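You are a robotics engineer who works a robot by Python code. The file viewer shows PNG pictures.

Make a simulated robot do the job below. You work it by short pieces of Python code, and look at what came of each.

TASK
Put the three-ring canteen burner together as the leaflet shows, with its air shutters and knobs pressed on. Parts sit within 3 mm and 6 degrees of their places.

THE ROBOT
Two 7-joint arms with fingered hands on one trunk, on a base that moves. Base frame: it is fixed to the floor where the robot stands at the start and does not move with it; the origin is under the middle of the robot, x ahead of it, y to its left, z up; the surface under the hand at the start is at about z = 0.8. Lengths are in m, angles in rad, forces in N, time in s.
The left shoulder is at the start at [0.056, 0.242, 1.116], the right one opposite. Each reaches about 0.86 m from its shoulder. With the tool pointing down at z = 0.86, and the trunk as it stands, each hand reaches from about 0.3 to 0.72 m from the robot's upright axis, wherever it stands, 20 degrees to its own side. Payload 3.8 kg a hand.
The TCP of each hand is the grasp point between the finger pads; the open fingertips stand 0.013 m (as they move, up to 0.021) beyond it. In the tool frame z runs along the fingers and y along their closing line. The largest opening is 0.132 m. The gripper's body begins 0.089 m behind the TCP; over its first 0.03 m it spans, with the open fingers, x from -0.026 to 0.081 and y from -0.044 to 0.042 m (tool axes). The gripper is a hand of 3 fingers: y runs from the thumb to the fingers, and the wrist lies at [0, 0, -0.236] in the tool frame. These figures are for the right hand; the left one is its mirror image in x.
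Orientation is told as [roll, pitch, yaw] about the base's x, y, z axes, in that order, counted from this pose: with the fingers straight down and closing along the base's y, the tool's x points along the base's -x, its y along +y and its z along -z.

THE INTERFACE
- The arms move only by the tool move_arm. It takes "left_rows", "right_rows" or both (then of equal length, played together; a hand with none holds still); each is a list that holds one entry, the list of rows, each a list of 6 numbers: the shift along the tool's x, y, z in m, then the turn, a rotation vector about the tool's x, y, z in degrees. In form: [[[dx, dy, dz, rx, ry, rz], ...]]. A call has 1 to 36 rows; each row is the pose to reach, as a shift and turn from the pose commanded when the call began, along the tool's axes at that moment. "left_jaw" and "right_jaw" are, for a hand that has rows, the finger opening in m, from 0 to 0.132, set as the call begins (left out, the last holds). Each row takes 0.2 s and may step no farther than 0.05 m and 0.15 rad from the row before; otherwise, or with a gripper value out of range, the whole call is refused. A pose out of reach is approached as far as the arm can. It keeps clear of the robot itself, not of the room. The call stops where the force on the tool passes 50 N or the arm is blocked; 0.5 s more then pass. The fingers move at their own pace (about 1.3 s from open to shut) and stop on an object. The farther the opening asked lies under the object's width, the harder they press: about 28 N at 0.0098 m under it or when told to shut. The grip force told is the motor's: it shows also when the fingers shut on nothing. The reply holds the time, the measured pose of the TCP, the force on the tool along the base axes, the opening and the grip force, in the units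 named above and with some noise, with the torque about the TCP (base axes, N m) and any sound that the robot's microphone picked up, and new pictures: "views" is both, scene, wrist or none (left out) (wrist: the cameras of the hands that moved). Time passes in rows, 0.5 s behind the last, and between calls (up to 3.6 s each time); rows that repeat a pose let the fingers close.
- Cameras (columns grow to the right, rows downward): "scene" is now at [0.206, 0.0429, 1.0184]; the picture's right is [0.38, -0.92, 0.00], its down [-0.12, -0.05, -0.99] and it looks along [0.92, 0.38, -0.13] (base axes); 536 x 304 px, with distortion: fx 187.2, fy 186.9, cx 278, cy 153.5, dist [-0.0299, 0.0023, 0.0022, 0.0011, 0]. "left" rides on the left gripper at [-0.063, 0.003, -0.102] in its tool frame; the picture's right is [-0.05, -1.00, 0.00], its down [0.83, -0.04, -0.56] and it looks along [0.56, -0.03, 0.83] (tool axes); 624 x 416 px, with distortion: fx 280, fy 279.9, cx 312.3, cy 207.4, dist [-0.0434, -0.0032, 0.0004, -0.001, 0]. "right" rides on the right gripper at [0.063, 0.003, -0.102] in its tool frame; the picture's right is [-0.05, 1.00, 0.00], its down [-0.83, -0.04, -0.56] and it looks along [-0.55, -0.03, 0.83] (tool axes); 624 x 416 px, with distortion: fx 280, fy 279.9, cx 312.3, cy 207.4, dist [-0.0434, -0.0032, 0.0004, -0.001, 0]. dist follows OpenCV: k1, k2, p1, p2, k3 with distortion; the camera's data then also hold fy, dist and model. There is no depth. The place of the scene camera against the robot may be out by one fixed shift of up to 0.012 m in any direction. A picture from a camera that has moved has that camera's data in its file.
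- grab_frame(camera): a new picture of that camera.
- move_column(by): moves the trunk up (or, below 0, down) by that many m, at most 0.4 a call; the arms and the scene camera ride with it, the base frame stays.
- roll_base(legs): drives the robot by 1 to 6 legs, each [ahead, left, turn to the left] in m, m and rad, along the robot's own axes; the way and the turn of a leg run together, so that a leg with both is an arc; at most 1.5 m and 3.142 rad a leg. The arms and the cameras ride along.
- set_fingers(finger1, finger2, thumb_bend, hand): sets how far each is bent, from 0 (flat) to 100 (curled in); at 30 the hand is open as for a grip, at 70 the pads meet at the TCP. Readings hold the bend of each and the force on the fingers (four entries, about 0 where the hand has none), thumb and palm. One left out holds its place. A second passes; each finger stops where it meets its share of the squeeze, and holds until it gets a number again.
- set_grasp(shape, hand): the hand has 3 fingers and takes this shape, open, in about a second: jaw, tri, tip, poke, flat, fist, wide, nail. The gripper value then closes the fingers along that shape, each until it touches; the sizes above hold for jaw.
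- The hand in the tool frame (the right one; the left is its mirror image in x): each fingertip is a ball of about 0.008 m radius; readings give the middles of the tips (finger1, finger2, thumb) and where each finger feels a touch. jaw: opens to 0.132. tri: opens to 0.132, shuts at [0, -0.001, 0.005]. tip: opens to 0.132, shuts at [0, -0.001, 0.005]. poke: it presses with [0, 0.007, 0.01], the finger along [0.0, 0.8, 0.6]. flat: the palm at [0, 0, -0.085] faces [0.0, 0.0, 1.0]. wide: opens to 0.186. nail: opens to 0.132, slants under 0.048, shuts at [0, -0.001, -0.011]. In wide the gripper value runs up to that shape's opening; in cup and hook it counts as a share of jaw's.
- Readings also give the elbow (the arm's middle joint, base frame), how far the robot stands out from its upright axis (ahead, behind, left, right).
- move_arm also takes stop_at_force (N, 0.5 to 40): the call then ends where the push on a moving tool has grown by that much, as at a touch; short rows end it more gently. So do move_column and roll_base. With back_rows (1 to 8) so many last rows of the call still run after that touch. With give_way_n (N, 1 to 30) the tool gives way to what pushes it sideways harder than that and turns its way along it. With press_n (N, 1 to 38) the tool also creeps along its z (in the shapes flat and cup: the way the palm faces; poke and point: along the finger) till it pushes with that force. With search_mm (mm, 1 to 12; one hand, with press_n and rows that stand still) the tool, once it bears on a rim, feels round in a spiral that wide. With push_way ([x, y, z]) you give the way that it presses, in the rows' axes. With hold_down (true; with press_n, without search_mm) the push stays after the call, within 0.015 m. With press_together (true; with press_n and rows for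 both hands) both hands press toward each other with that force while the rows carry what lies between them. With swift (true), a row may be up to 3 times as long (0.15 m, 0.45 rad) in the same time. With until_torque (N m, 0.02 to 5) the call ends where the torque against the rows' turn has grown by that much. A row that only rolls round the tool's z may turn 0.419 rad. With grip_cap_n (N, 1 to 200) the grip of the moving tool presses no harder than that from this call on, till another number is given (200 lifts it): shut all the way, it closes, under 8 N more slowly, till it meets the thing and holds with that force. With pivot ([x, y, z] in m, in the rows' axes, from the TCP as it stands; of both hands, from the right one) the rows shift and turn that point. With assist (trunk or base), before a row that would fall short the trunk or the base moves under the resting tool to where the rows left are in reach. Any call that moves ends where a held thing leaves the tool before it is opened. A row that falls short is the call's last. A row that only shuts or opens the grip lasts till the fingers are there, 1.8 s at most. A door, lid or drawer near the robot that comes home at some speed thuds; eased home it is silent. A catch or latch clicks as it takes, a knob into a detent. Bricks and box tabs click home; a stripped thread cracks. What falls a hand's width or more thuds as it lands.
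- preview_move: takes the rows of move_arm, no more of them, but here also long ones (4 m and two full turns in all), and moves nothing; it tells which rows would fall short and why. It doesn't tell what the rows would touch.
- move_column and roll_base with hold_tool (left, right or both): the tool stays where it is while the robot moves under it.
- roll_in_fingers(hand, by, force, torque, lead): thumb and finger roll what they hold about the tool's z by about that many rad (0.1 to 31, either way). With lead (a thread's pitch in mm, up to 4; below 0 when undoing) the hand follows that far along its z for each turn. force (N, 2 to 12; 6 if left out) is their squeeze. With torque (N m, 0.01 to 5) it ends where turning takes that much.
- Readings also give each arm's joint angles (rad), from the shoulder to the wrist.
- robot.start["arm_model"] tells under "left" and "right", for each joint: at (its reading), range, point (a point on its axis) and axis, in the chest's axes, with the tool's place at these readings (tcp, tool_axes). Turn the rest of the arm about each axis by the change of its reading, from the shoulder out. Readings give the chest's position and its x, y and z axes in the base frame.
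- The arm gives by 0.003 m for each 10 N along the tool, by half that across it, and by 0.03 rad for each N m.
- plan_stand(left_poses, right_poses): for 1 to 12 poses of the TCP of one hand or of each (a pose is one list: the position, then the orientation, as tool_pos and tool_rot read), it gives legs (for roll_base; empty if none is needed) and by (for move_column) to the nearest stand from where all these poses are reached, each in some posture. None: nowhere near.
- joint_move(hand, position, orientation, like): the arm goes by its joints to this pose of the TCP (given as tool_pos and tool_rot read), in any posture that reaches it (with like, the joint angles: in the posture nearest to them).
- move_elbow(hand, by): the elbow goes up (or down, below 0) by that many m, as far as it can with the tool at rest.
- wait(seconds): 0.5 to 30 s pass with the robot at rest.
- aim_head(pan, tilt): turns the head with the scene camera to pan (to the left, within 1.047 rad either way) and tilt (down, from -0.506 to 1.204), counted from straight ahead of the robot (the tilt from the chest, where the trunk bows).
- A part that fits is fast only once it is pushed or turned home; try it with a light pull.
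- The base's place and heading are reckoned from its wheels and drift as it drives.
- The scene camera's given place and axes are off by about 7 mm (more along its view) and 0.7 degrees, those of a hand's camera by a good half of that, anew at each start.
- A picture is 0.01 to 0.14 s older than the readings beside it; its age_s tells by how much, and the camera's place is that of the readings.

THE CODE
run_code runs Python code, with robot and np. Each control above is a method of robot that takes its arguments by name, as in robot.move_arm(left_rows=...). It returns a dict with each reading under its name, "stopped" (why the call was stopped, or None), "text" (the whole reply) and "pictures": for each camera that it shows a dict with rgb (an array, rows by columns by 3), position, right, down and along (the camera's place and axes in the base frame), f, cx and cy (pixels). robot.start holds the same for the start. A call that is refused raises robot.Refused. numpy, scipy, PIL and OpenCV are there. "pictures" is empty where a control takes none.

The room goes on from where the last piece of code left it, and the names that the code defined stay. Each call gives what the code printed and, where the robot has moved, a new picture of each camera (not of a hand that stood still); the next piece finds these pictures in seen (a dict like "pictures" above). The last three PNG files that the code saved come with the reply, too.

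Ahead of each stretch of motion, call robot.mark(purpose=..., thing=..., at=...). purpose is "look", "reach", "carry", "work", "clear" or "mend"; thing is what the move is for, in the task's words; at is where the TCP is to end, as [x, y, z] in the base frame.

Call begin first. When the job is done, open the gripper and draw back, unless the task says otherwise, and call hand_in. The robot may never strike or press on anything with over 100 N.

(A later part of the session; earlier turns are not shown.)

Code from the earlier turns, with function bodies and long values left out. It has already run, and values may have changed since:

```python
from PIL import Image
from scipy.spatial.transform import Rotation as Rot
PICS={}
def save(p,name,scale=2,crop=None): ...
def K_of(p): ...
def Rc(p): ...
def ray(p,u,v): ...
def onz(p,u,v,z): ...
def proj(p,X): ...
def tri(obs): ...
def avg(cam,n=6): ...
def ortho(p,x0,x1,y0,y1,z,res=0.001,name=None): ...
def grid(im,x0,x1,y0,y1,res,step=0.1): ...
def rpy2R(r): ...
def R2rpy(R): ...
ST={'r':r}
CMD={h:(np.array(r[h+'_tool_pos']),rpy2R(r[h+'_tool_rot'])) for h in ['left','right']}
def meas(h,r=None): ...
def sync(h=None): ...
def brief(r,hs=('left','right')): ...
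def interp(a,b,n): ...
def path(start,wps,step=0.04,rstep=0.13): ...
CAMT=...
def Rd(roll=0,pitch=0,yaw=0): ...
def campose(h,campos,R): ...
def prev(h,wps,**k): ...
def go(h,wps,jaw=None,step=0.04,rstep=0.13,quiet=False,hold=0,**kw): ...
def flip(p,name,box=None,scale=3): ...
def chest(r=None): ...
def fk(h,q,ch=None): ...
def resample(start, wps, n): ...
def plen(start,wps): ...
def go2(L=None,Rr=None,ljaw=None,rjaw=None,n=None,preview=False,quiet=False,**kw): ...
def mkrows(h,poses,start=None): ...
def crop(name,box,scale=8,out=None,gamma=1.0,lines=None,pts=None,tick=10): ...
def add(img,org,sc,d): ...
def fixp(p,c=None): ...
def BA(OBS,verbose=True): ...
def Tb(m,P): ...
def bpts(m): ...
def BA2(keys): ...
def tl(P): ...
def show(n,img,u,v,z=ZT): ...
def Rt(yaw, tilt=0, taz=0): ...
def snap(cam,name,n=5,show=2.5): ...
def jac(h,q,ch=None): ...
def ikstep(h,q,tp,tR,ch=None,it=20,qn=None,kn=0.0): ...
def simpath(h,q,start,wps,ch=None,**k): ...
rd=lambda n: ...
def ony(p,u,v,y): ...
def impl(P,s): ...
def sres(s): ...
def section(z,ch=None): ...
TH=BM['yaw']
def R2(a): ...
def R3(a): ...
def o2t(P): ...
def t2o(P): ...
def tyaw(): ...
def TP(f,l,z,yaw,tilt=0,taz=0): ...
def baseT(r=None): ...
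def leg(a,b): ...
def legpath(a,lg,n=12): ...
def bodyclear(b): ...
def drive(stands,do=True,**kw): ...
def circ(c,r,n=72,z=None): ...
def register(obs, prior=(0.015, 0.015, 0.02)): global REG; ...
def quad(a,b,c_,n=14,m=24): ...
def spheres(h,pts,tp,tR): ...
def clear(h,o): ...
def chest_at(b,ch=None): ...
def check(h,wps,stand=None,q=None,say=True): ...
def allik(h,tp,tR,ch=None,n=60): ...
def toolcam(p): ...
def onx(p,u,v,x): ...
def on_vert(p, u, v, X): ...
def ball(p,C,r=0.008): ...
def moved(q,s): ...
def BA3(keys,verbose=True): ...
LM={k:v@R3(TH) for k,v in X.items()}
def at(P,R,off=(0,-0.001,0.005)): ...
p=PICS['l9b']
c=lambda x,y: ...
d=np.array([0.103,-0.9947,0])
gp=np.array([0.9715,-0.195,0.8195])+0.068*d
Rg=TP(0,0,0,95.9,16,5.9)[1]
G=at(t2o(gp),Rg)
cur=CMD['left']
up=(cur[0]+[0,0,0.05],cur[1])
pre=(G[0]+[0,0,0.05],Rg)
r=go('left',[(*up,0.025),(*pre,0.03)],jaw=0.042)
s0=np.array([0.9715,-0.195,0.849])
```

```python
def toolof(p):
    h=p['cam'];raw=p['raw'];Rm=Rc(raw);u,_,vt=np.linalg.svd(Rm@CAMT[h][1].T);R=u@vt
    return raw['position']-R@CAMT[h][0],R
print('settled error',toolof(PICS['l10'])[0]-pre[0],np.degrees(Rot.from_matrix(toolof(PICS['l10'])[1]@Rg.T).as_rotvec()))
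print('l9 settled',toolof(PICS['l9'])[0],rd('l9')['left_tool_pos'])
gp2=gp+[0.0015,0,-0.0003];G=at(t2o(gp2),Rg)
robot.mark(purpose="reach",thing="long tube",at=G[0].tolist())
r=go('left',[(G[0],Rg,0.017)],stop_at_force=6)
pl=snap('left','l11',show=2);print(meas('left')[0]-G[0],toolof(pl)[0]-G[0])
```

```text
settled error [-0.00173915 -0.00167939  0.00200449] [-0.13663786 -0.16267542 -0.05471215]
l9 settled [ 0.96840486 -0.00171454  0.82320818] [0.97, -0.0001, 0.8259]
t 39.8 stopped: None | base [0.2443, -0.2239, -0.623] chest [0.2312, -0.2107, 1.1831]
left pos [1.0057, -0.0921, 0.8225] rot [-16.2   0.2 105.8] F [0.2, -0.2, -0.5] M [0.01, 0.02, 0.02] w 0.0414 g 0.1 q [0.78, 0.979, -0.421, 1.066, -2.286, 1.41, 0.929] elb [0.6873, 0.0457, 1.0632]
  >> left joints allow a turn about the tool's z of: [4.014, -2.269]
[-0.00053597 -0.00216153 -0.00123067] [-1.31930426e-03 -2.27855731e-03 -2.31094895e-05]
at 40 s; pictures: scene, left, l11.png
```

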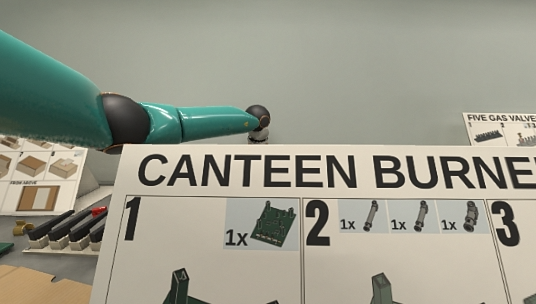

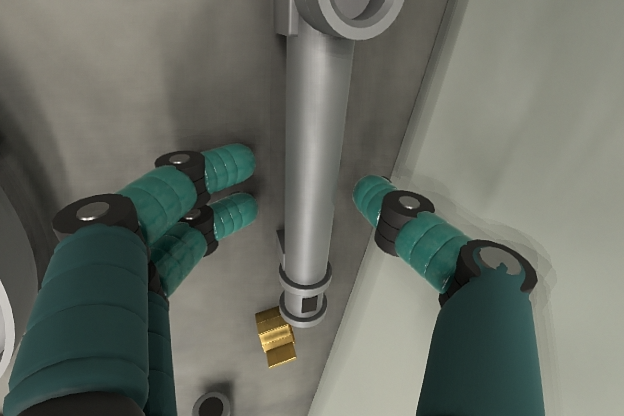

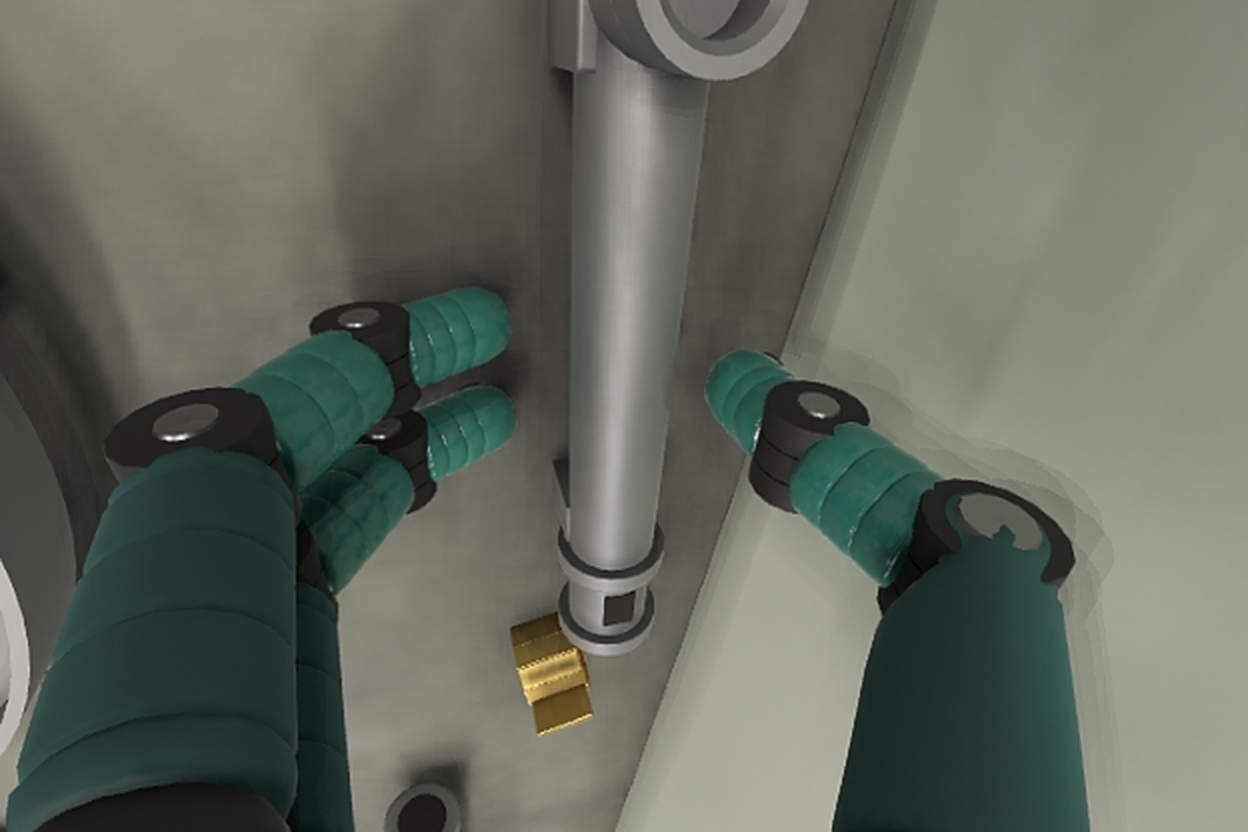

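```python
def grip(h,jaw,**kw):
    r=robot.move_arm(**{h+'_rows':[[[0.]*6]],h+'_jaw':jaw},**kw);ST['r']=r;brief(r,[h]);print('  tips',r[h+'_fingertips'],'ff',r[h+'_finger forces'],'bend',r[h+'_bend']);return r
r=grip('left',0.0)
pl=snap('left','l12',show=2)
```

```text
t 41.3 stopped: None | base [0.2443, -0.2239, -0.623] chest [0.2311, -0.2106, 1.1831]
left pos [1.0056, -0.0921, 0.8226] rot [-16.2   0.2 105.8] F [-0.6, -0.4, 0.2] M [0.0, 0.0, -0.02] w 0.0184 g 27.7 q [0.78, 0.979, -0.421, 1.068, -2.286, 1.412, 0.929] elb [0.6873, 0.0457, 1.0632]
  >> left_mean force: [0.0, -0.24, 0.1]
  >> left_touch: [[-0.0107, 0.0074, 0.0065], [0.0118, 0.0089, 0.0056], [-0.0006, -0.0138, 0.0037]]
  >> right_mean force: [0.12, 0.01, 0.17]
  >> left joints allow a turn about the tool's z of: [4.014, -2.269]
  tips [[-0.0126, 0.0147, 0.0047], [0.0117, 0.0141, 0.0049], [0.0006, -0.0208, 0.0036]] ff [2.3, 2.0, 0.0, 0.0, 4.0, 0.1] bend [66.0, 66.0, 62.0]
at 41 s; pictures: scene, left, l12.png
```

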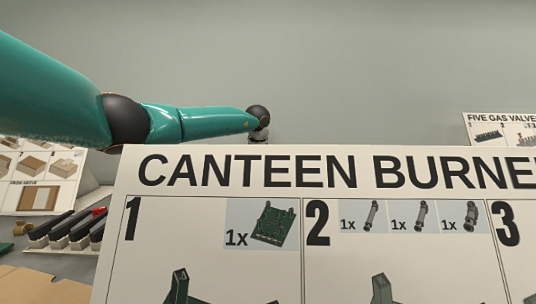

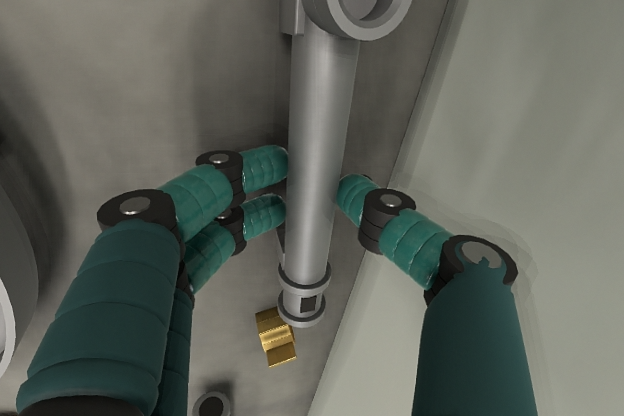

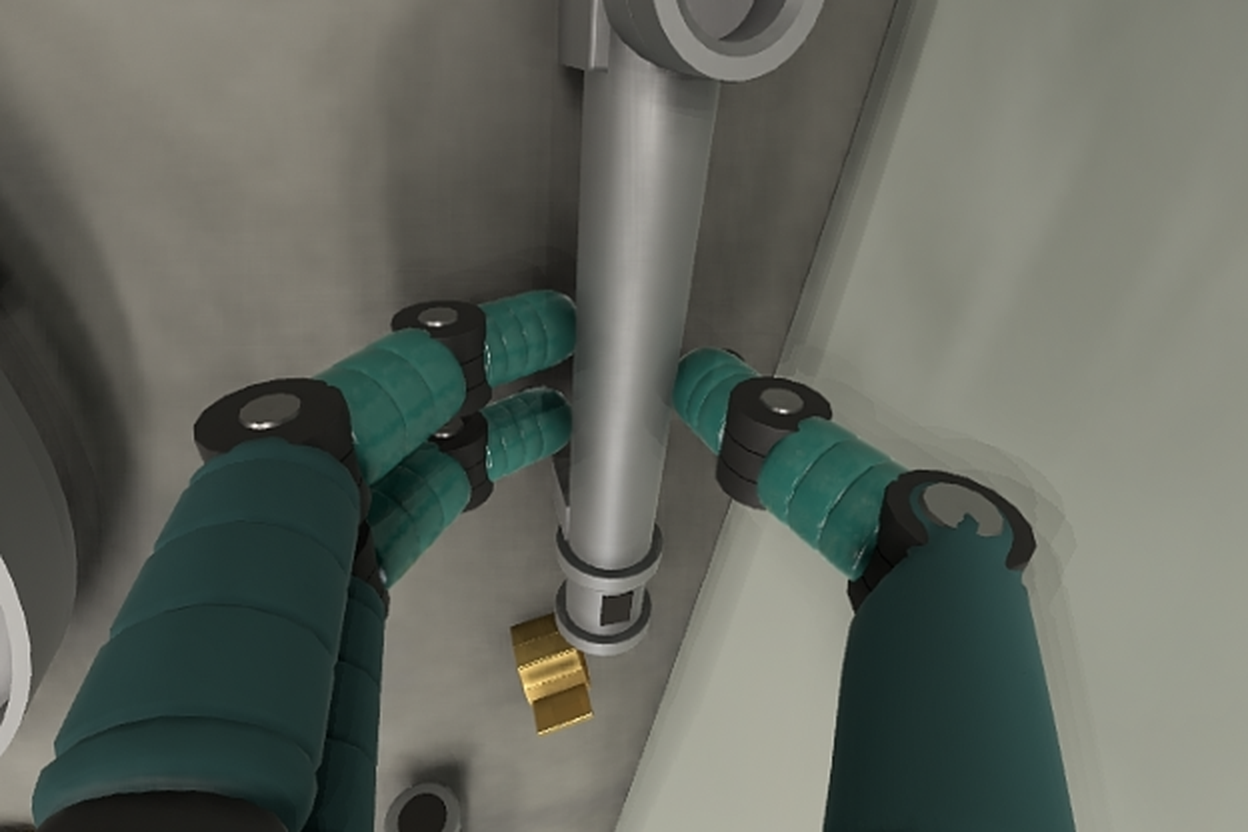

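```python
cur=CMD['left']
w=[(cur[0]+t2o([-0.005,0,0.03])-t2o([0,0,0]),cur[1],0.015),(cur[0]+t2o([-0.04,0.02,0.09])-t2o([0,0,0]),cur[1],0.03)]
robot.mark(purpose="carry",thing="long tube",at=w[-1][0].tolist())
r=go('left',w);print(r['left_fingertips'],r['left_finger forces'],r['left_bend'])
pl=snap('left','l13',show=2)
```

```text
t 43.0 stopped: None | base [0.2443, -0.2239, -0.623] chest [0.2311, -0.2105, 1.1831]
left pos [0.961, -0.0798, 0.9154] rot [-16.3   0.3 105.8] F [-0.2, -0.2, -1.2] M [-0.03, 0.03, 0.01] w 0.0182 g 28.0 q [0.7, 1.166, -0.321, 1.438, -2.162, 1.63, 1.072] elb [0.6802, 0.1003, 1.0963]
  >> left_touch: [[-0.0109, 0.0082, 0.0051], [0.0113, 0.0077, 0.0055], [-0.0002, -0.0129, 0.0022]]
  >> left joints allow a turn about the tool's z of: [4.189, -2.269]
[[-0.0118, 0.0126, 0.0054], [0.0117, 0.0141, 0.0049], [0.0004, -0.0192, 0.0025]] [12.5, 12.5, 0.0, 0.0, 24.5, 0.0] [67.0, 67.0, 63.0]
at 43 s; pictures: scene, left, l13.png
```

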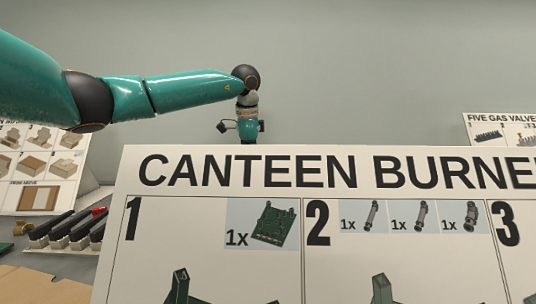

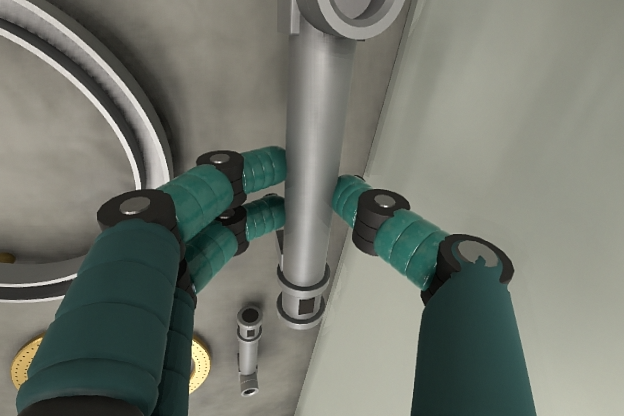

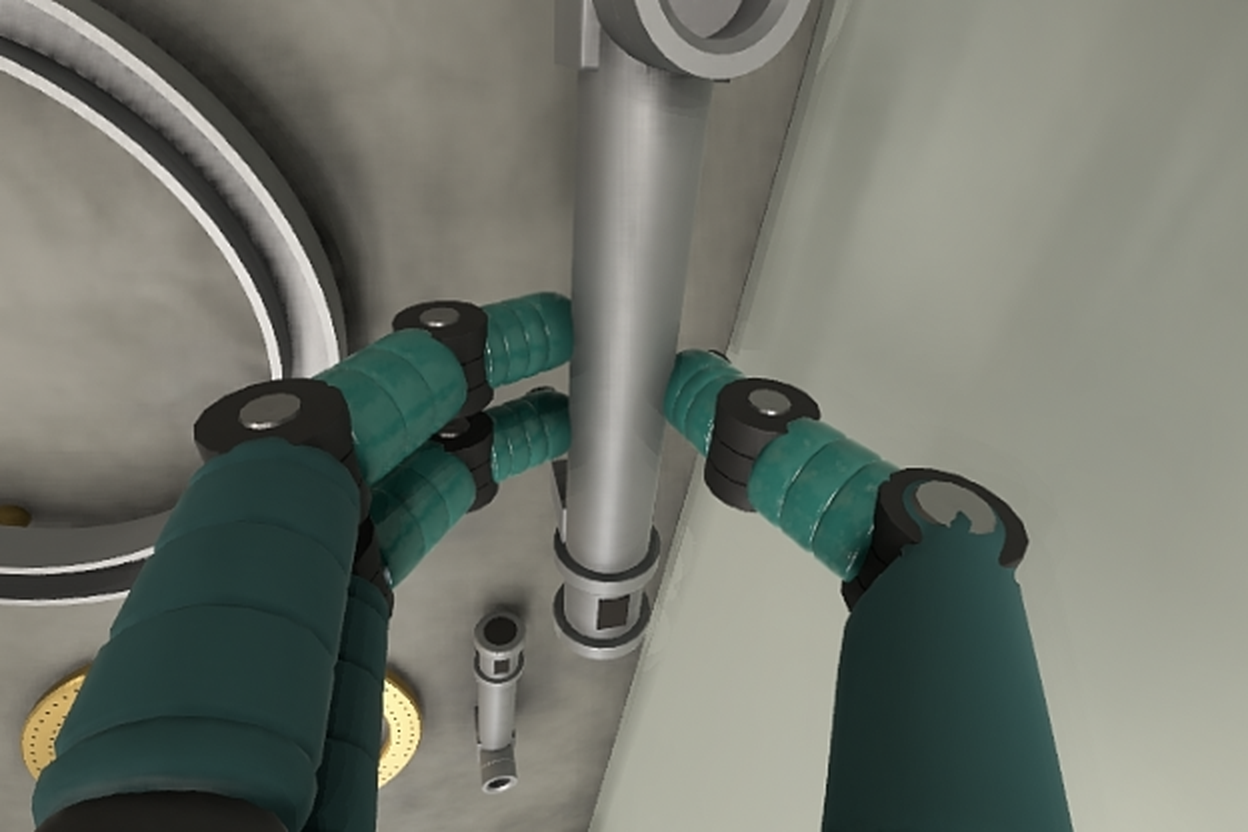

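```python
def BP(x,y,z,yaw,tilt=0,taz=0):
    b=ST['r']['robot x, y, heading'];hd=np.degrees(b[2])
    return (R3(b[2])@[x,y,z]+[b[0],b[1],0],Rt(yaw+hd,tilt,taz+hd))
def inbody(h):
    b=ST['r']['robot x, y, heading'];p,R=meas(h);return (R3(-b[2])@(p-[b[0],b[1],0])).round(3),np.degrees(R2rpy(R3(-b[2])@R)).round(1)
print(inbody('left'),inbody('right'))
for uv in [(172,90),(220,218),(270,350)]: print('skirting',(onz(PICS['l0'],*uv,0)@R3(TH)).round(3),(onz(PICS['l0'],uv[0]+13,uv[1],0)@R3(TH)).round(3))
S2=[0.197,-0.235,48]
Lw=[BP(0.36,0.48,0.99,80,16,-10),BP(0.34,0.36,1.0,20,16,-70)]
Rw=[BP(0.50,-0.35,1.17,-50,12,-10),BP(0.30,-0.58,1.16,-120,15,-50)]
ql=check('left',Lw);qr=check('right',Rw)
for t in np.linspace(0,1,6):
    b=np.array(baseT())*(1-t)+np.array(S2)*t;ch=chest_at(b);out=[]
    for h,q in (('left',ql),('right',qr)):
        p,R_,pts,_=fk(h,q,ch);out.append((o2t(p).round(2),clear(h,[(q,0,0,pts,p,R_)])))
    print(b.round(2),out)
q=check('right',[TP(0.92,-0.56,0.94,-90),TP(0.9303,-0.5744,0.844,-90)],S2,qr)
drive([[0.2,-0.25,0],S2],do=False)
```

```text
(array([0.498, 0.535, 0.915]), array([-16.3,   0.3, 141.5])) (array([ 0.599, -0.076,  1.19 ]), array([ -0. , -14.8,   0.2]))
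skirting [0.227 0.88  0.   ] [0.219 0.825 0.   ]
skirting [-0.436  0.869  0.   ] [-0.444  0.799  0.   ]
skirting [-1.771  0.861  0.   ] [-1.782  0.756  0.   ]
left err max 0.0000/0.000 end 0.0000 q [ 0.28  1.47  0.07  2.1  -1.39  1.58 -0.59] elbowT [0.653 0.085 1.155] {'backwall': (0.076, 'hand')}
right err max 0.0000/0.000 end 0.0000 q [ 0.88  2.31 -0.75  1.8   1.99 -1.4   0.5 ] elbowT [-0.177 -0.584  1.371] {}
[  0.2   -0.26 -45.74] [(array([ 0.7 , -0.25,  1.  ]), {}), (array([-0.  , -0.88,  1.16]), {})]
[  0.2   -0.26 -26.99] [(array([ 0.67, -0.09,  1.  ]), {}), (array([ 0.21, -0.91,  1.16]), {})]
[ 0.2  -0.25 -8.24] [(array([0.59, 0.06, 1.  ]), {}), (array([ 0.41, -0.87,  1.16]), {})]
[ 0.2  -0.25 10.51] [(array([0.47, 0.17, 1.  ]), {}), (array([ 0.6 , -0.76,  1.16]), {})]
[ 0.2  -0.24 29.25] [(array([0.32, 0.24, 1.  ]), {}), (array([ 0.74, -0.6 ,  1.16]), {})]
[ 0.2  -0.24 48.  ] [(array([0.16, 0.26, 1.  ]), {}), (array([ 0.83, -0.4 ,  1.16]), {'leaflet': (0.098, 'shoulder')})]
right err max 0.0000/0.000 end 0.0000 q [ 0.65  1.7  -1.38  0.87  2.33 -1.06 -0.01] elbowT [ 0.66  -0.55   1.207] {'leaflet': (0.065, 'upper'), 'backwall': (0.053, 'wrist')}
leg [-0.009  0.01   0.798] min clearance table, mailer [0.018 0.05 ]
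leg [0.003 0.015 0.838] min clearance table, mailer [0.023 0.074]
at 43 s; pictures: none, as the robot has not moved
```

```python
WALL_L=0.83
for wp in [[TP(0.85,-0.25,1.08,-30,10,0)],[TP(0.85,-0.3,1.12,-30,15,0)],[TP(0.88,-0.35,1.05,-50,5,0)]]:
    q=check('right',wp+[TP(0.92,-0.555,0.94,-90),TP(0.9303,-0.5744,0.844,-90)],S2)
Rw=[BP(0.52,-0.42,1.15,-70,20,-25)]
qr=check('right',Rw)
q=check('right',[TP(0.92,-0.555,0.94,-90),TP(0.9303,-0.5744,0.844,-90)],S2,qr)
for t in np.linspace(0,1,6):
    b=np.array(baseT())*(1-t)+np.array(S2)*t;ch=chest_at(b)
    p,R_,pts,_=fk('right',qr,ch);print(o2t(p).round(2),clear('right',[(qr,0,0,pts,p,R_)]))
```

```text
right err max 0.0000/0.000 end 0.0000 q [ 0.31  1.65 -0.83  0.86  2.1  -1.15  0.06] elbowT [ 0.652 -0.566  1.188] {'leaflet': (0.055, 'upper'), 'backwall': (0.053, 'wrist')}
right err max 0.0000/0.000 end 0.0000 q [ 0.47  1.68 -1.1   0.86  2.22 -1.1   0.03] elbowT [ 0.656 -0.558  1.199] {'leaflet': (0.06, 'upper'), 'backwall': (0.053, 'wrist')}
right err max 0.0000/0.000 end 0.0000 q [ 0.3   1.65 -0.81  0.86  2.09 -1.15  0.06] elbowT [ 0.651 -0.566  1.188] {'leaflet': (0.054, 'upper'), 'backwall': (0.053, 'wrist')}
right err max 0.0000/0.000 end 0.0000 q [ 1.24  1.27 -0.45  1.55  1.25 -1.94  0.06] elbowT [ 0.005 -0.763  1.208] {}
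right err max 0.0000/0.000 end 0.0000 q [ 0.05  1.38  0.09  0.84  1.42 -1.45  0.12] elbowT [ 0.634 -0.581  1.12 ] {'leaflet': (0.021, 'upper'), 'backwall': (0.053, 'wrist')}
[ 0.27 -0.93  1.15] {}
[ 0.48 -0.87  1.15] {}
[ 0.66 -0.74  1.15] {}
[ 0.79 -0.56  1.15] {'leaflet': (0.071, 'elbow')}
[ 0.86 -0.35  1.15] {'leaflet': (0.074, 'upper')}
[ 0.86 -0.13  1.15] {'leaflet': (0.074, 'upper')}
at 43 s; pictures: none, as the robot has not moved
```

```python
robot.mark(purpose="carry",thing="long tube",at=Lw[-1][0].tolist())
r=go2(Lw)
pl=snap('left','l14',show=0)
robot.mark(purpose="reach",thing="medium tube",at=t2o([0.92,-0.555,0.94]).tolist())
r=drive([S2])
pr=snap('right','r5',show=0);pl=snap('left','l15',show=0)
crop(pr,(0,0,624,416),2.5,'c1',pts=[t2o(LM[k]) for k in ['cup','k1','k2','wash','rk1','rk2','lab1','lab2']],tick=20)
```

```text
t 46.7 stopped: None | base [0.2443, -0.2239, -0.623] chest [0.232, -0.213, 1.1809]
left pos [0.7304, -0.1301, 1.0016] rot [-15.9   0.1 -15.5] F [0.1, 0.1, -1.6] M [0.03, 0.0, 0.02] w 0.0182 g 28.6 q [0.284, 1.47, 0.094, 2.1, -1.381, 1.593, -0.583] elb [0.6248, 0.1984, 1.152]
  >> left_touch: [[-0.0115, 0.0081, 0.0045], [0.0115, 0.0075, 0.0037], [-0.0002, -0.0134, 0.0031]]
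  >> left joints allow a turn about the tool's z of: [2.443, -3.665]
leg [-0.007  0.03   1.636] min clearance table, mailer [0.018 0.05 ]
t 51.1 stopped: None | base [0.2318, -0.1972, 1.018] chest [0.2261, -0.2099, 1.1821]
left pos [0.1118, 0.282, 1.0017] rot [-15.9   0.1  77.9] F [0.4, -0.2, -0.8] M [-0.02, -0.01, 0.03] w 0.0182 g 27.8 q [0.286, 1.468, 0.093, 2.1, -1.382, 1.593, -0.583] elb [-0.2049, 0.1563, 1.1538]
right pos [0.6189, 0.2706, 1.1895] rot [ -0.1 -14.8  58.3] F [0.4, -0.5, 0.1] M [0.01, -0.01, 0.01] w 0.1317 g 0.0 q [1.834, 0.518, -0.791, 0.955, 1.216, -1.909, -0.831] elb [0.6281, -0.0353, 1.273]
  >> left_touch: [[-0.0111, 0.0082, 0.0048], [0.012, 0.0075, 0.0048], [0.0005, -0.0137, 0.0026]]
stand (table coords) [ 0.196 -0.233 48.287]
at 51 s; pictures: scene, right, left, c1.png
```

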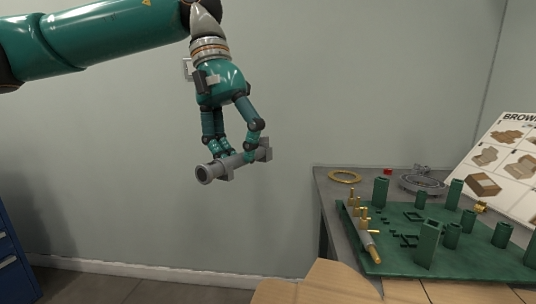

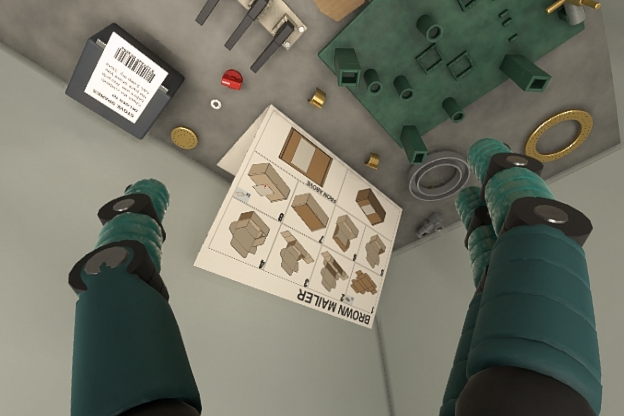

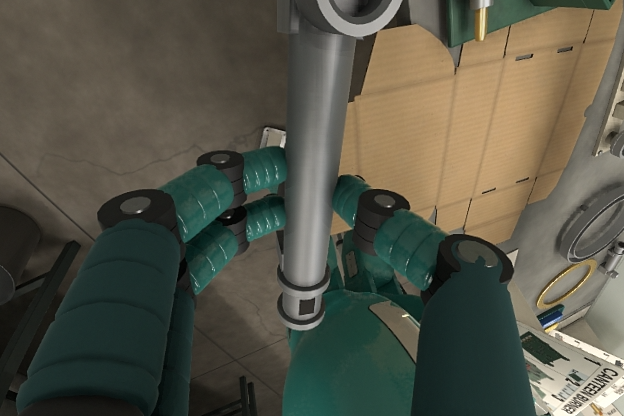

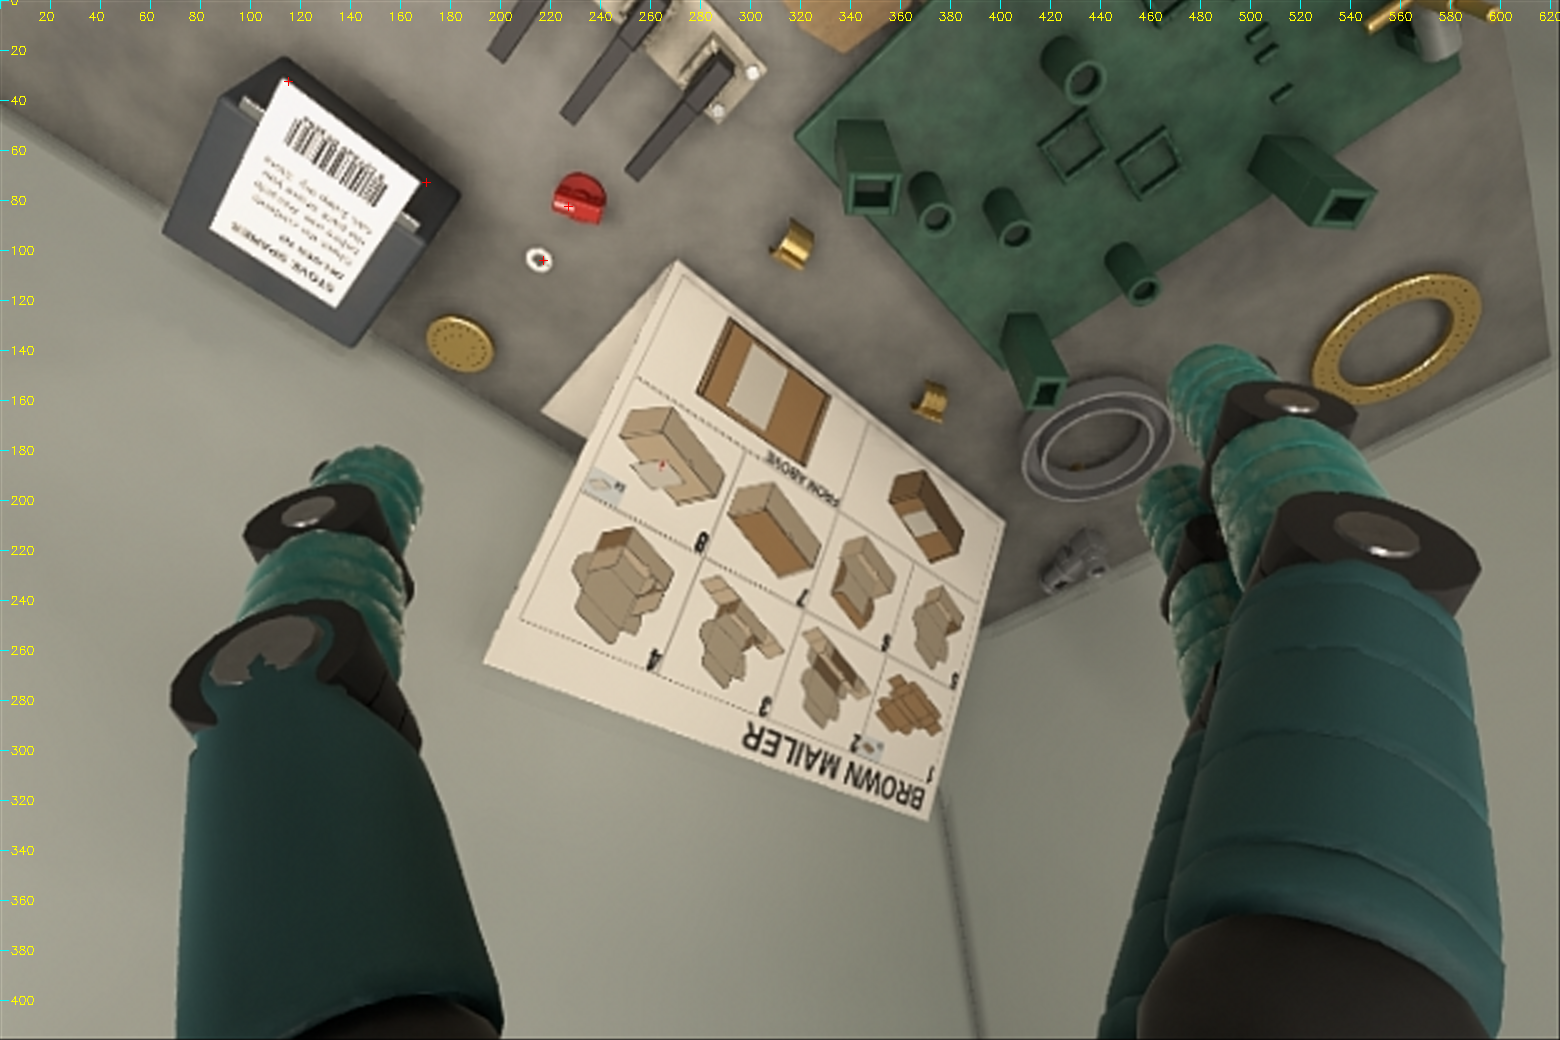

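```python
w=[TP(0.85,-0.30,1.12,-30,15,0),TP(0.925,-0.55,0.94,-90)]
check('right',w+[TP(0.9303,-0.5744,0.844,-90)])
robot.mark(purpose="reach",thing="medium tube",at=w[-1][0].tolist())
r=go2(None,w[:1],rjaw=0.05);print(o2t(r['right_elbow']))
pr=snap('right','r6',show=2)
q=check('right',w[1:]+[TP(0.9303,-0.5744,0.844,-90)])
```

```text
right err max 0.0000/0.000 end 0.0000 q [ 0.48  1.71 -1.14  0.91  2.26 -1.07  0.03] elbowT [ 0.66  -0.56   1.207] {'leaflet': (0.064, 'upper'), 'backwall': (0.053, 'wrist')}
t 54.0 stopped: None | base [0.2318, -0.1973, 1.02] chest [0.2261, -0.21, 1.1804]
right pos [0.8857, -0.1524, 1.1193] rot [  7.7 -12.9 -21. ] F [0.3, 0.4, 1.1] M [0.0, 0.02, 0.0] w 0.0489 g 0.0 q [1.374, 1.925, -1.012, 1.808, 1.7, -1.595, 0.066] elb [0.7242, -0.4378, 1.2954]
  >> left_touch: [[-0.0105, 0.0075, 0.0056], [0.0121, 0.0087, 0.0042], [0.0003, -0.0133, 0.0032]]
  >> right joints allow a turn about the tool's z of: [2.793, -2.967]
[ 0.63931513 -0.5562454   1.2954    ]
right err max 0.0000/0.000 end 0.0000 q [ 0.85  1.73 -1.65  0.92  2.43 -1.01 -0.04] elbowT [ 0.667 -0.546  1.219] {'leaflet': (0.072, 'upper'), 'backwall': (0.053, 'wrist')}
at 54 s; pictures: scene, right, r6.png
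```

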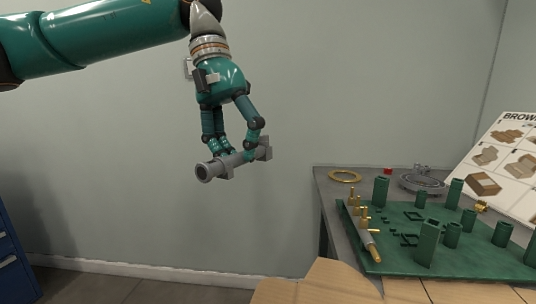

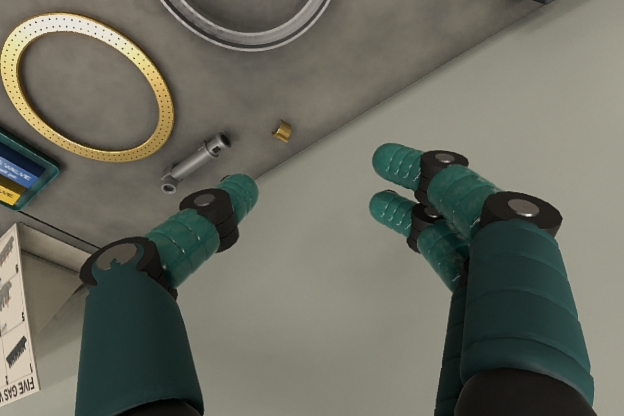

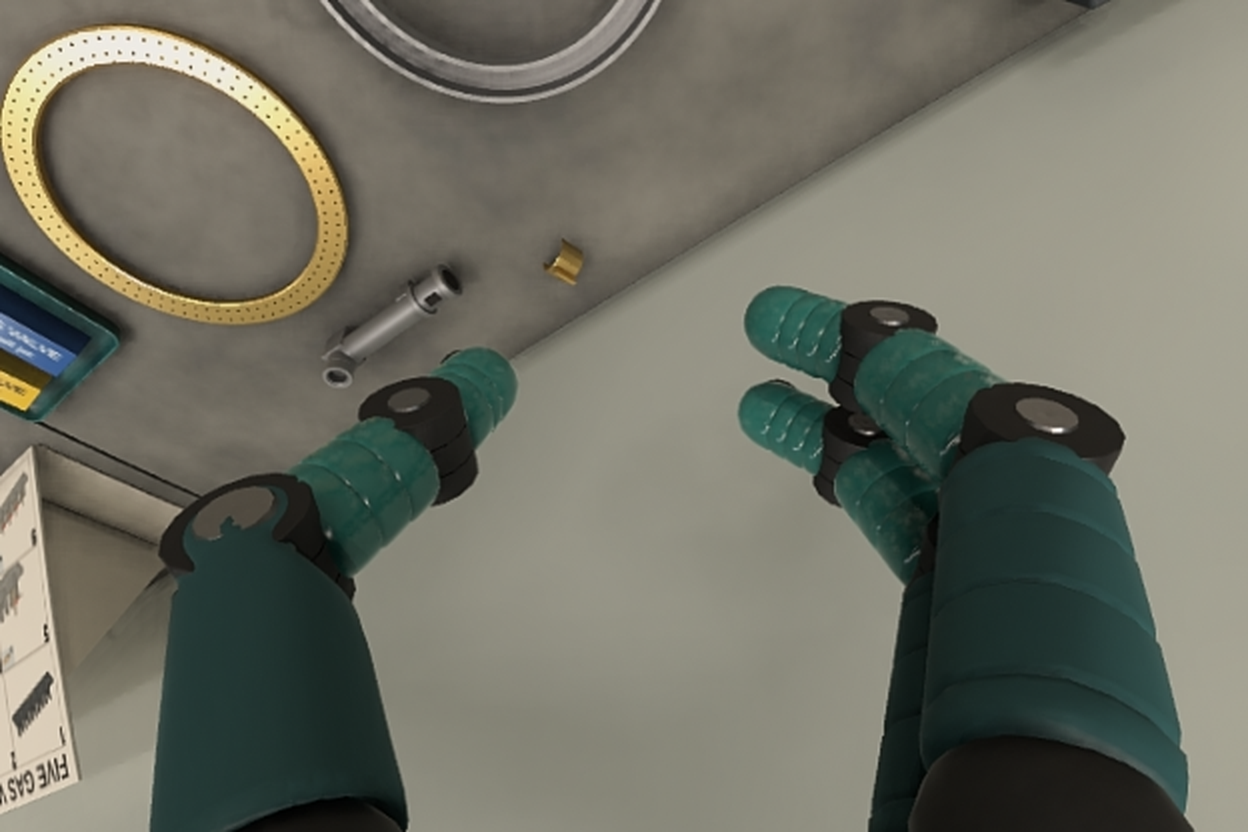

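```python
w=[TP(0.928,-0.545,0.92,-90)]
robot.mark(purpose="reach",thing="medium tube",at=w[-1][0].tolist())
r=go2(None,w);print(o2t(r['right_elbow']))
pr=snap('right','r7',show=0)
a=crop('r7',(230,0,410,240),6,gamma=0.9);b=crop('r6',(150,120,240,200),8,gamma=0.9)
Image.fromarray(a).save('c1.png');Image.fromarray(b).save('c2.png')
```

```text
!! resync right [-0.0016 -0.0018 -0.0056]
t 56.0 stopped: None | base [0.2318, -0.1972, 1.02] chest [0.2265, -0.2097, 1.1804]
right pos [1.0049, -0.3782, 0.9144] rot [ -0.2   0.2 -80.3] F [0.3, -0.2, 0.2] M [0.03, 0.03, 0.03] w 0.0486 g 0.0 q [0.937, 1.874, -1.511, 1.086, 2.231, -1.14, 0.136] elb [0.7339, -0.442, 1.2611]
  >> left_touch: [[-0.0116, 0.008, 0.005], [0.0125, 0.0077, 0.004], [0.0002, -0.0131, 0.0025]]
  >> right joints allow a turn about the tool's z of: [2.793, -3.142]
[ 0.64813437 -0.56207214  1.2611    ]
at 56 s; pictures: scene, right, c1.png, c2.png
```

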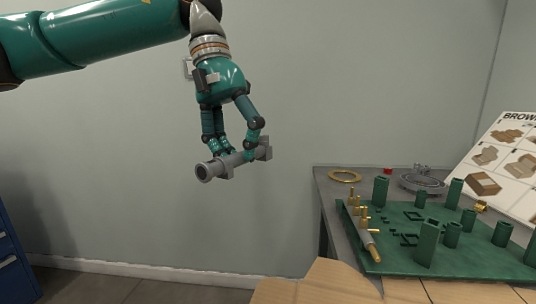

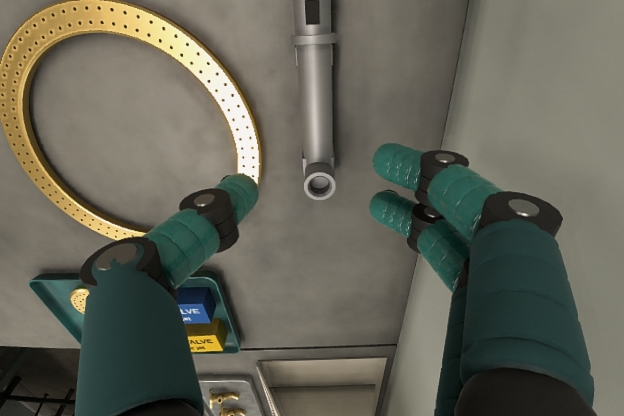

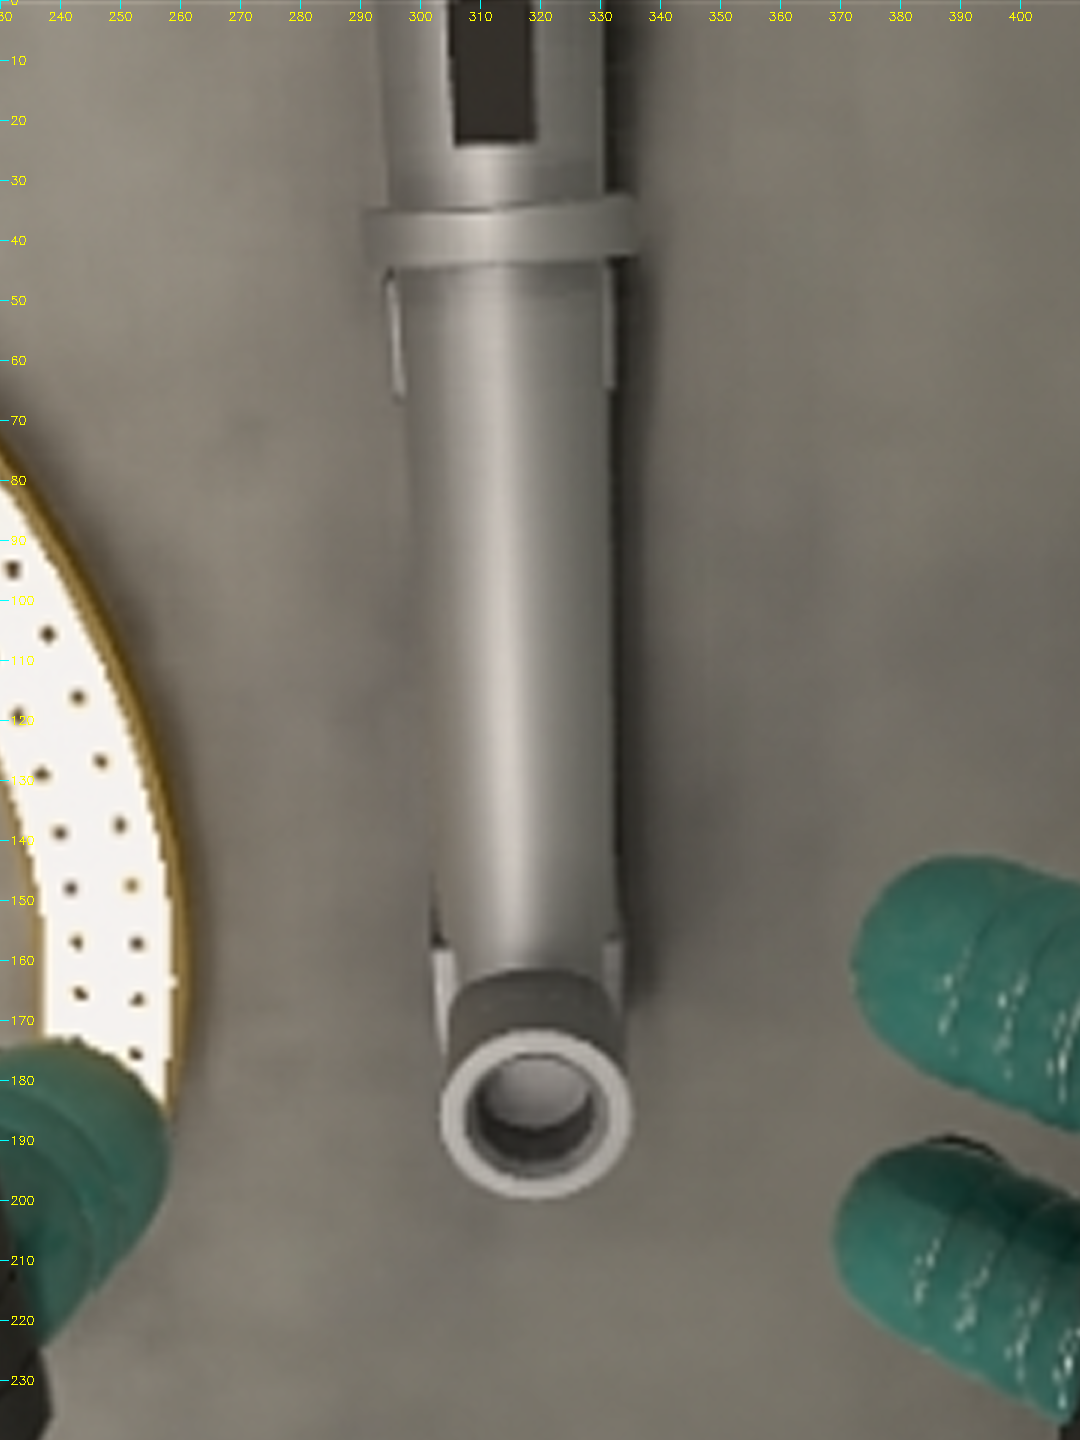

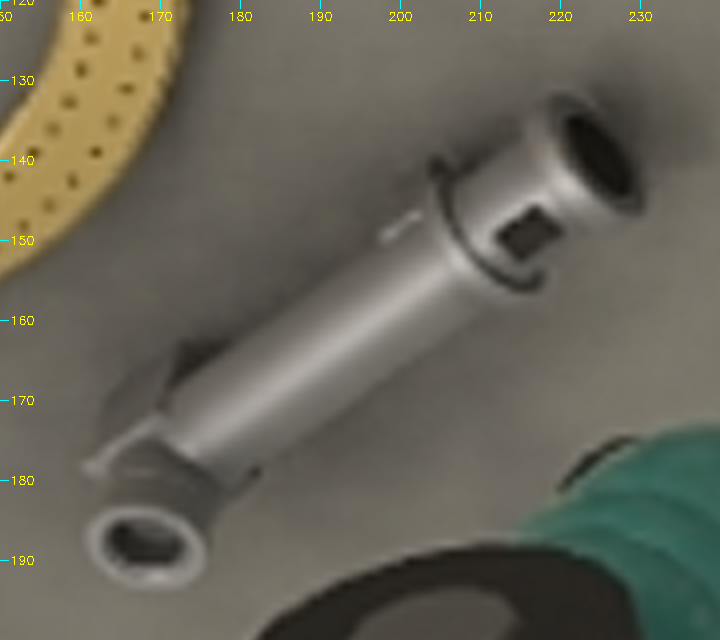

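```python
CMD['right']=w[-1][:2]
print('settled',toolof(pr)[0]-CMD['right'][0])
def seglen(a,b,v,rv): return max(np.linalg.norm(b[0]-a[0])/v,Rot.from_matrix(a[1].T@b[1]).magnitude()/rv,1e-6)
def prep(start,wps,v=0.045,rv=0.14):
    P=[start]+[(np.array(w[0],float),w[1]) for w in wps]
    L=[seglen(a,b,(w[2] if len(w)>2 else v),rv*(min(1,2.5*w[2]/v) if len(w)>2 else 1)) for a,b,w in zip(P[:-1],P[1:],wps)]
    return P,np.array(L)
def profile(n):
    s=np.ones(n)
    if n>=4: s[0]=0.5;s[-2]=0.65;s[-1]=0.3
    elif n>=2: s[-1]=0.5
    return s
def nrows(L):
    n=1
    while profile(n).sum()<L-1e-6:n+=1
    return n
def sample(P,L,n):
    C=np.r_[0,np.cumsum(L)];pr_=np.cumsum(profile(n));out=[]
    for s in pr_/pr_[-1]*C[-1]:
        i=int(np.clip(np.searchsorted(C,s-1e-9)-1,0,len(L)-1));t=(s-C[i])/L[i];a,b=P[i],P[i+1]
        out.append((a[0]+(b[0]-a[0])*t,a[1]@Rot.from_rotvec(Rot.from_matrix(a[1].T@b[1]).as_rotvec()*t).as_matrix()))
    return out
def mv(left=None,right=None,ljaw=None,rjaw=None,hold=0,quiet=False,nmin=1,**kw):
    W={h:prep(CMD[h],w) for h,w in (('left',left),('right',right)) if w}
    n=max(nmin,max(nrows(L.sum()) for P,L in W.values()))
    PS={h:sample(P,L,n) for h,(P,L) in W.items()};PS={h:ps+[ps[-1]]*hold for h,ps in PS.items()}
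    N=n+hold;k=0
    while k<N:
        m_=N-k if N-k<=36 else min(36,(N-k+1)//2)
        a={h+'_rows':[mkrows(h,ps[k:k+m_])] for h,ps in PS.items()}
        if k==0 and ljaw is not None:a['left_jaw']=ljaw
        if k==0 and rjaw is not None:a['right_jaw']=rjaw
        r=robot.move_arm(**a,**kw);ST['r']=r;k+=m_
        for h,ps in PS.items():
            CMD[h]=ps[k-1];e=meas(h)[0]-CMD[h][0]
            if r['stopped'] or 'press_n' in kw or 'give_way_n' in kw or np.linalg.norm(e)>0.012:
                print('!! resync',h,'short of the last row by',np.round(meas(h)[0]-ps[-1][0],4));sync(h)
        if r['stopped']:break
    if not quiet:
        brief(r,list(W))
        for h in W: print('  T',o2t(meas(h)[0]).round(4),'err',(meas(h)[0]-CMD[h][0]).round(4),'elbowT',o2t(r[h+'_elbow']).round(3),'ff',r[h+'_finger forces'])
    return r
s,e=tri([(PICS['r7'],230+537/6,1114/6),(PICS['r6'],150+146/8,120+547/8)]);print('socket',o2t(s),e)
p=PICS['r7'];c=lambda x,y:(230+x/6,y/6)
s=onz(p,*c(537,1114),0.849);wn=onz(p,*c(496,144),0.831);fl=(onz(p,*c(401,396),0.8205)+onz(p,*c(612,389),0.8205))/2;bl=(onz(p,*c(432,950),0.8268)+onz(p,*c(622,942),0.8268))/2
print(o2t(s),o2t(wn),o2t(fl),o2t(bl));d=o2t(wn)-o2t(bl);print('dir',np.degrees(np.arctan2(d[1],d[0])))
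```

```text
settled [-0.00218689 -0.00279971 -0.00477891]
socket [ 0.92832107 -0.57769667  0.8523001 ] [array([ 0.8, -1.4]), array([-0.8,  0.2])]
[ 0.92775394 -0.58062466  0.849     ] [ 0.9282236  -0.48550329  0.831     ] [ 0.92811864 -0.50836646  0.8205    ] [ 0.9274798  -0.56944915  0.8268    ]
dir 89.4923404597906
at 56 s; pictures: none, as the robot has not moved
```

```python
pr=snap('right','r7b',show=0);print(toolof(pr)[0]-CMD['right'][0],np.degrees(Rot.from_matrix(toolof(pr)[1]@CMD['right'][1].T).as_rotvec()))
print(toolof(PICS['r7'])[0],toolof(pr)[0],ST['r']['right_tool_pos'])
for i in range(4):
    g=robot.grab_frame(camera='right')['pictures']['right'];print(g['position'],g['age_s'])
crop('r7b',(230,0,410,240),6,'c1',gamma=0.9,pts=[s,wn])
x=robot.preview_move(right_rows=[[[0,0,0,0,0,0]]]);print(x['text'])
```

```text
[-0.00218689 -0.00279971 -0.00477891] [ 0.04551907  0.20719524 -0.10191291]
[ 1.00431663 -0.37919827  0.91522109] [ 1.00431663 -0.37919827  0.91522109] [1.0049, -0.3782, 0.9144]
[ 0.9961 -0.3152  1.0174] 0.026
[ 0.9961 -0.3152  1.0174] 0.026
[ 0.9961 -0.3152  1.0174] 0.026
[ 0.9961 -0.3152  1.0174] 0.026
every row is in reach
right fingertips at the last pose, as now bent (base frame): [[1.036, -0.359, 0.915], [1.04, -0.383, 0.915], [0.972, -0.383, 0.916]]
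at 56 s; pictures: scene, c1.png
```

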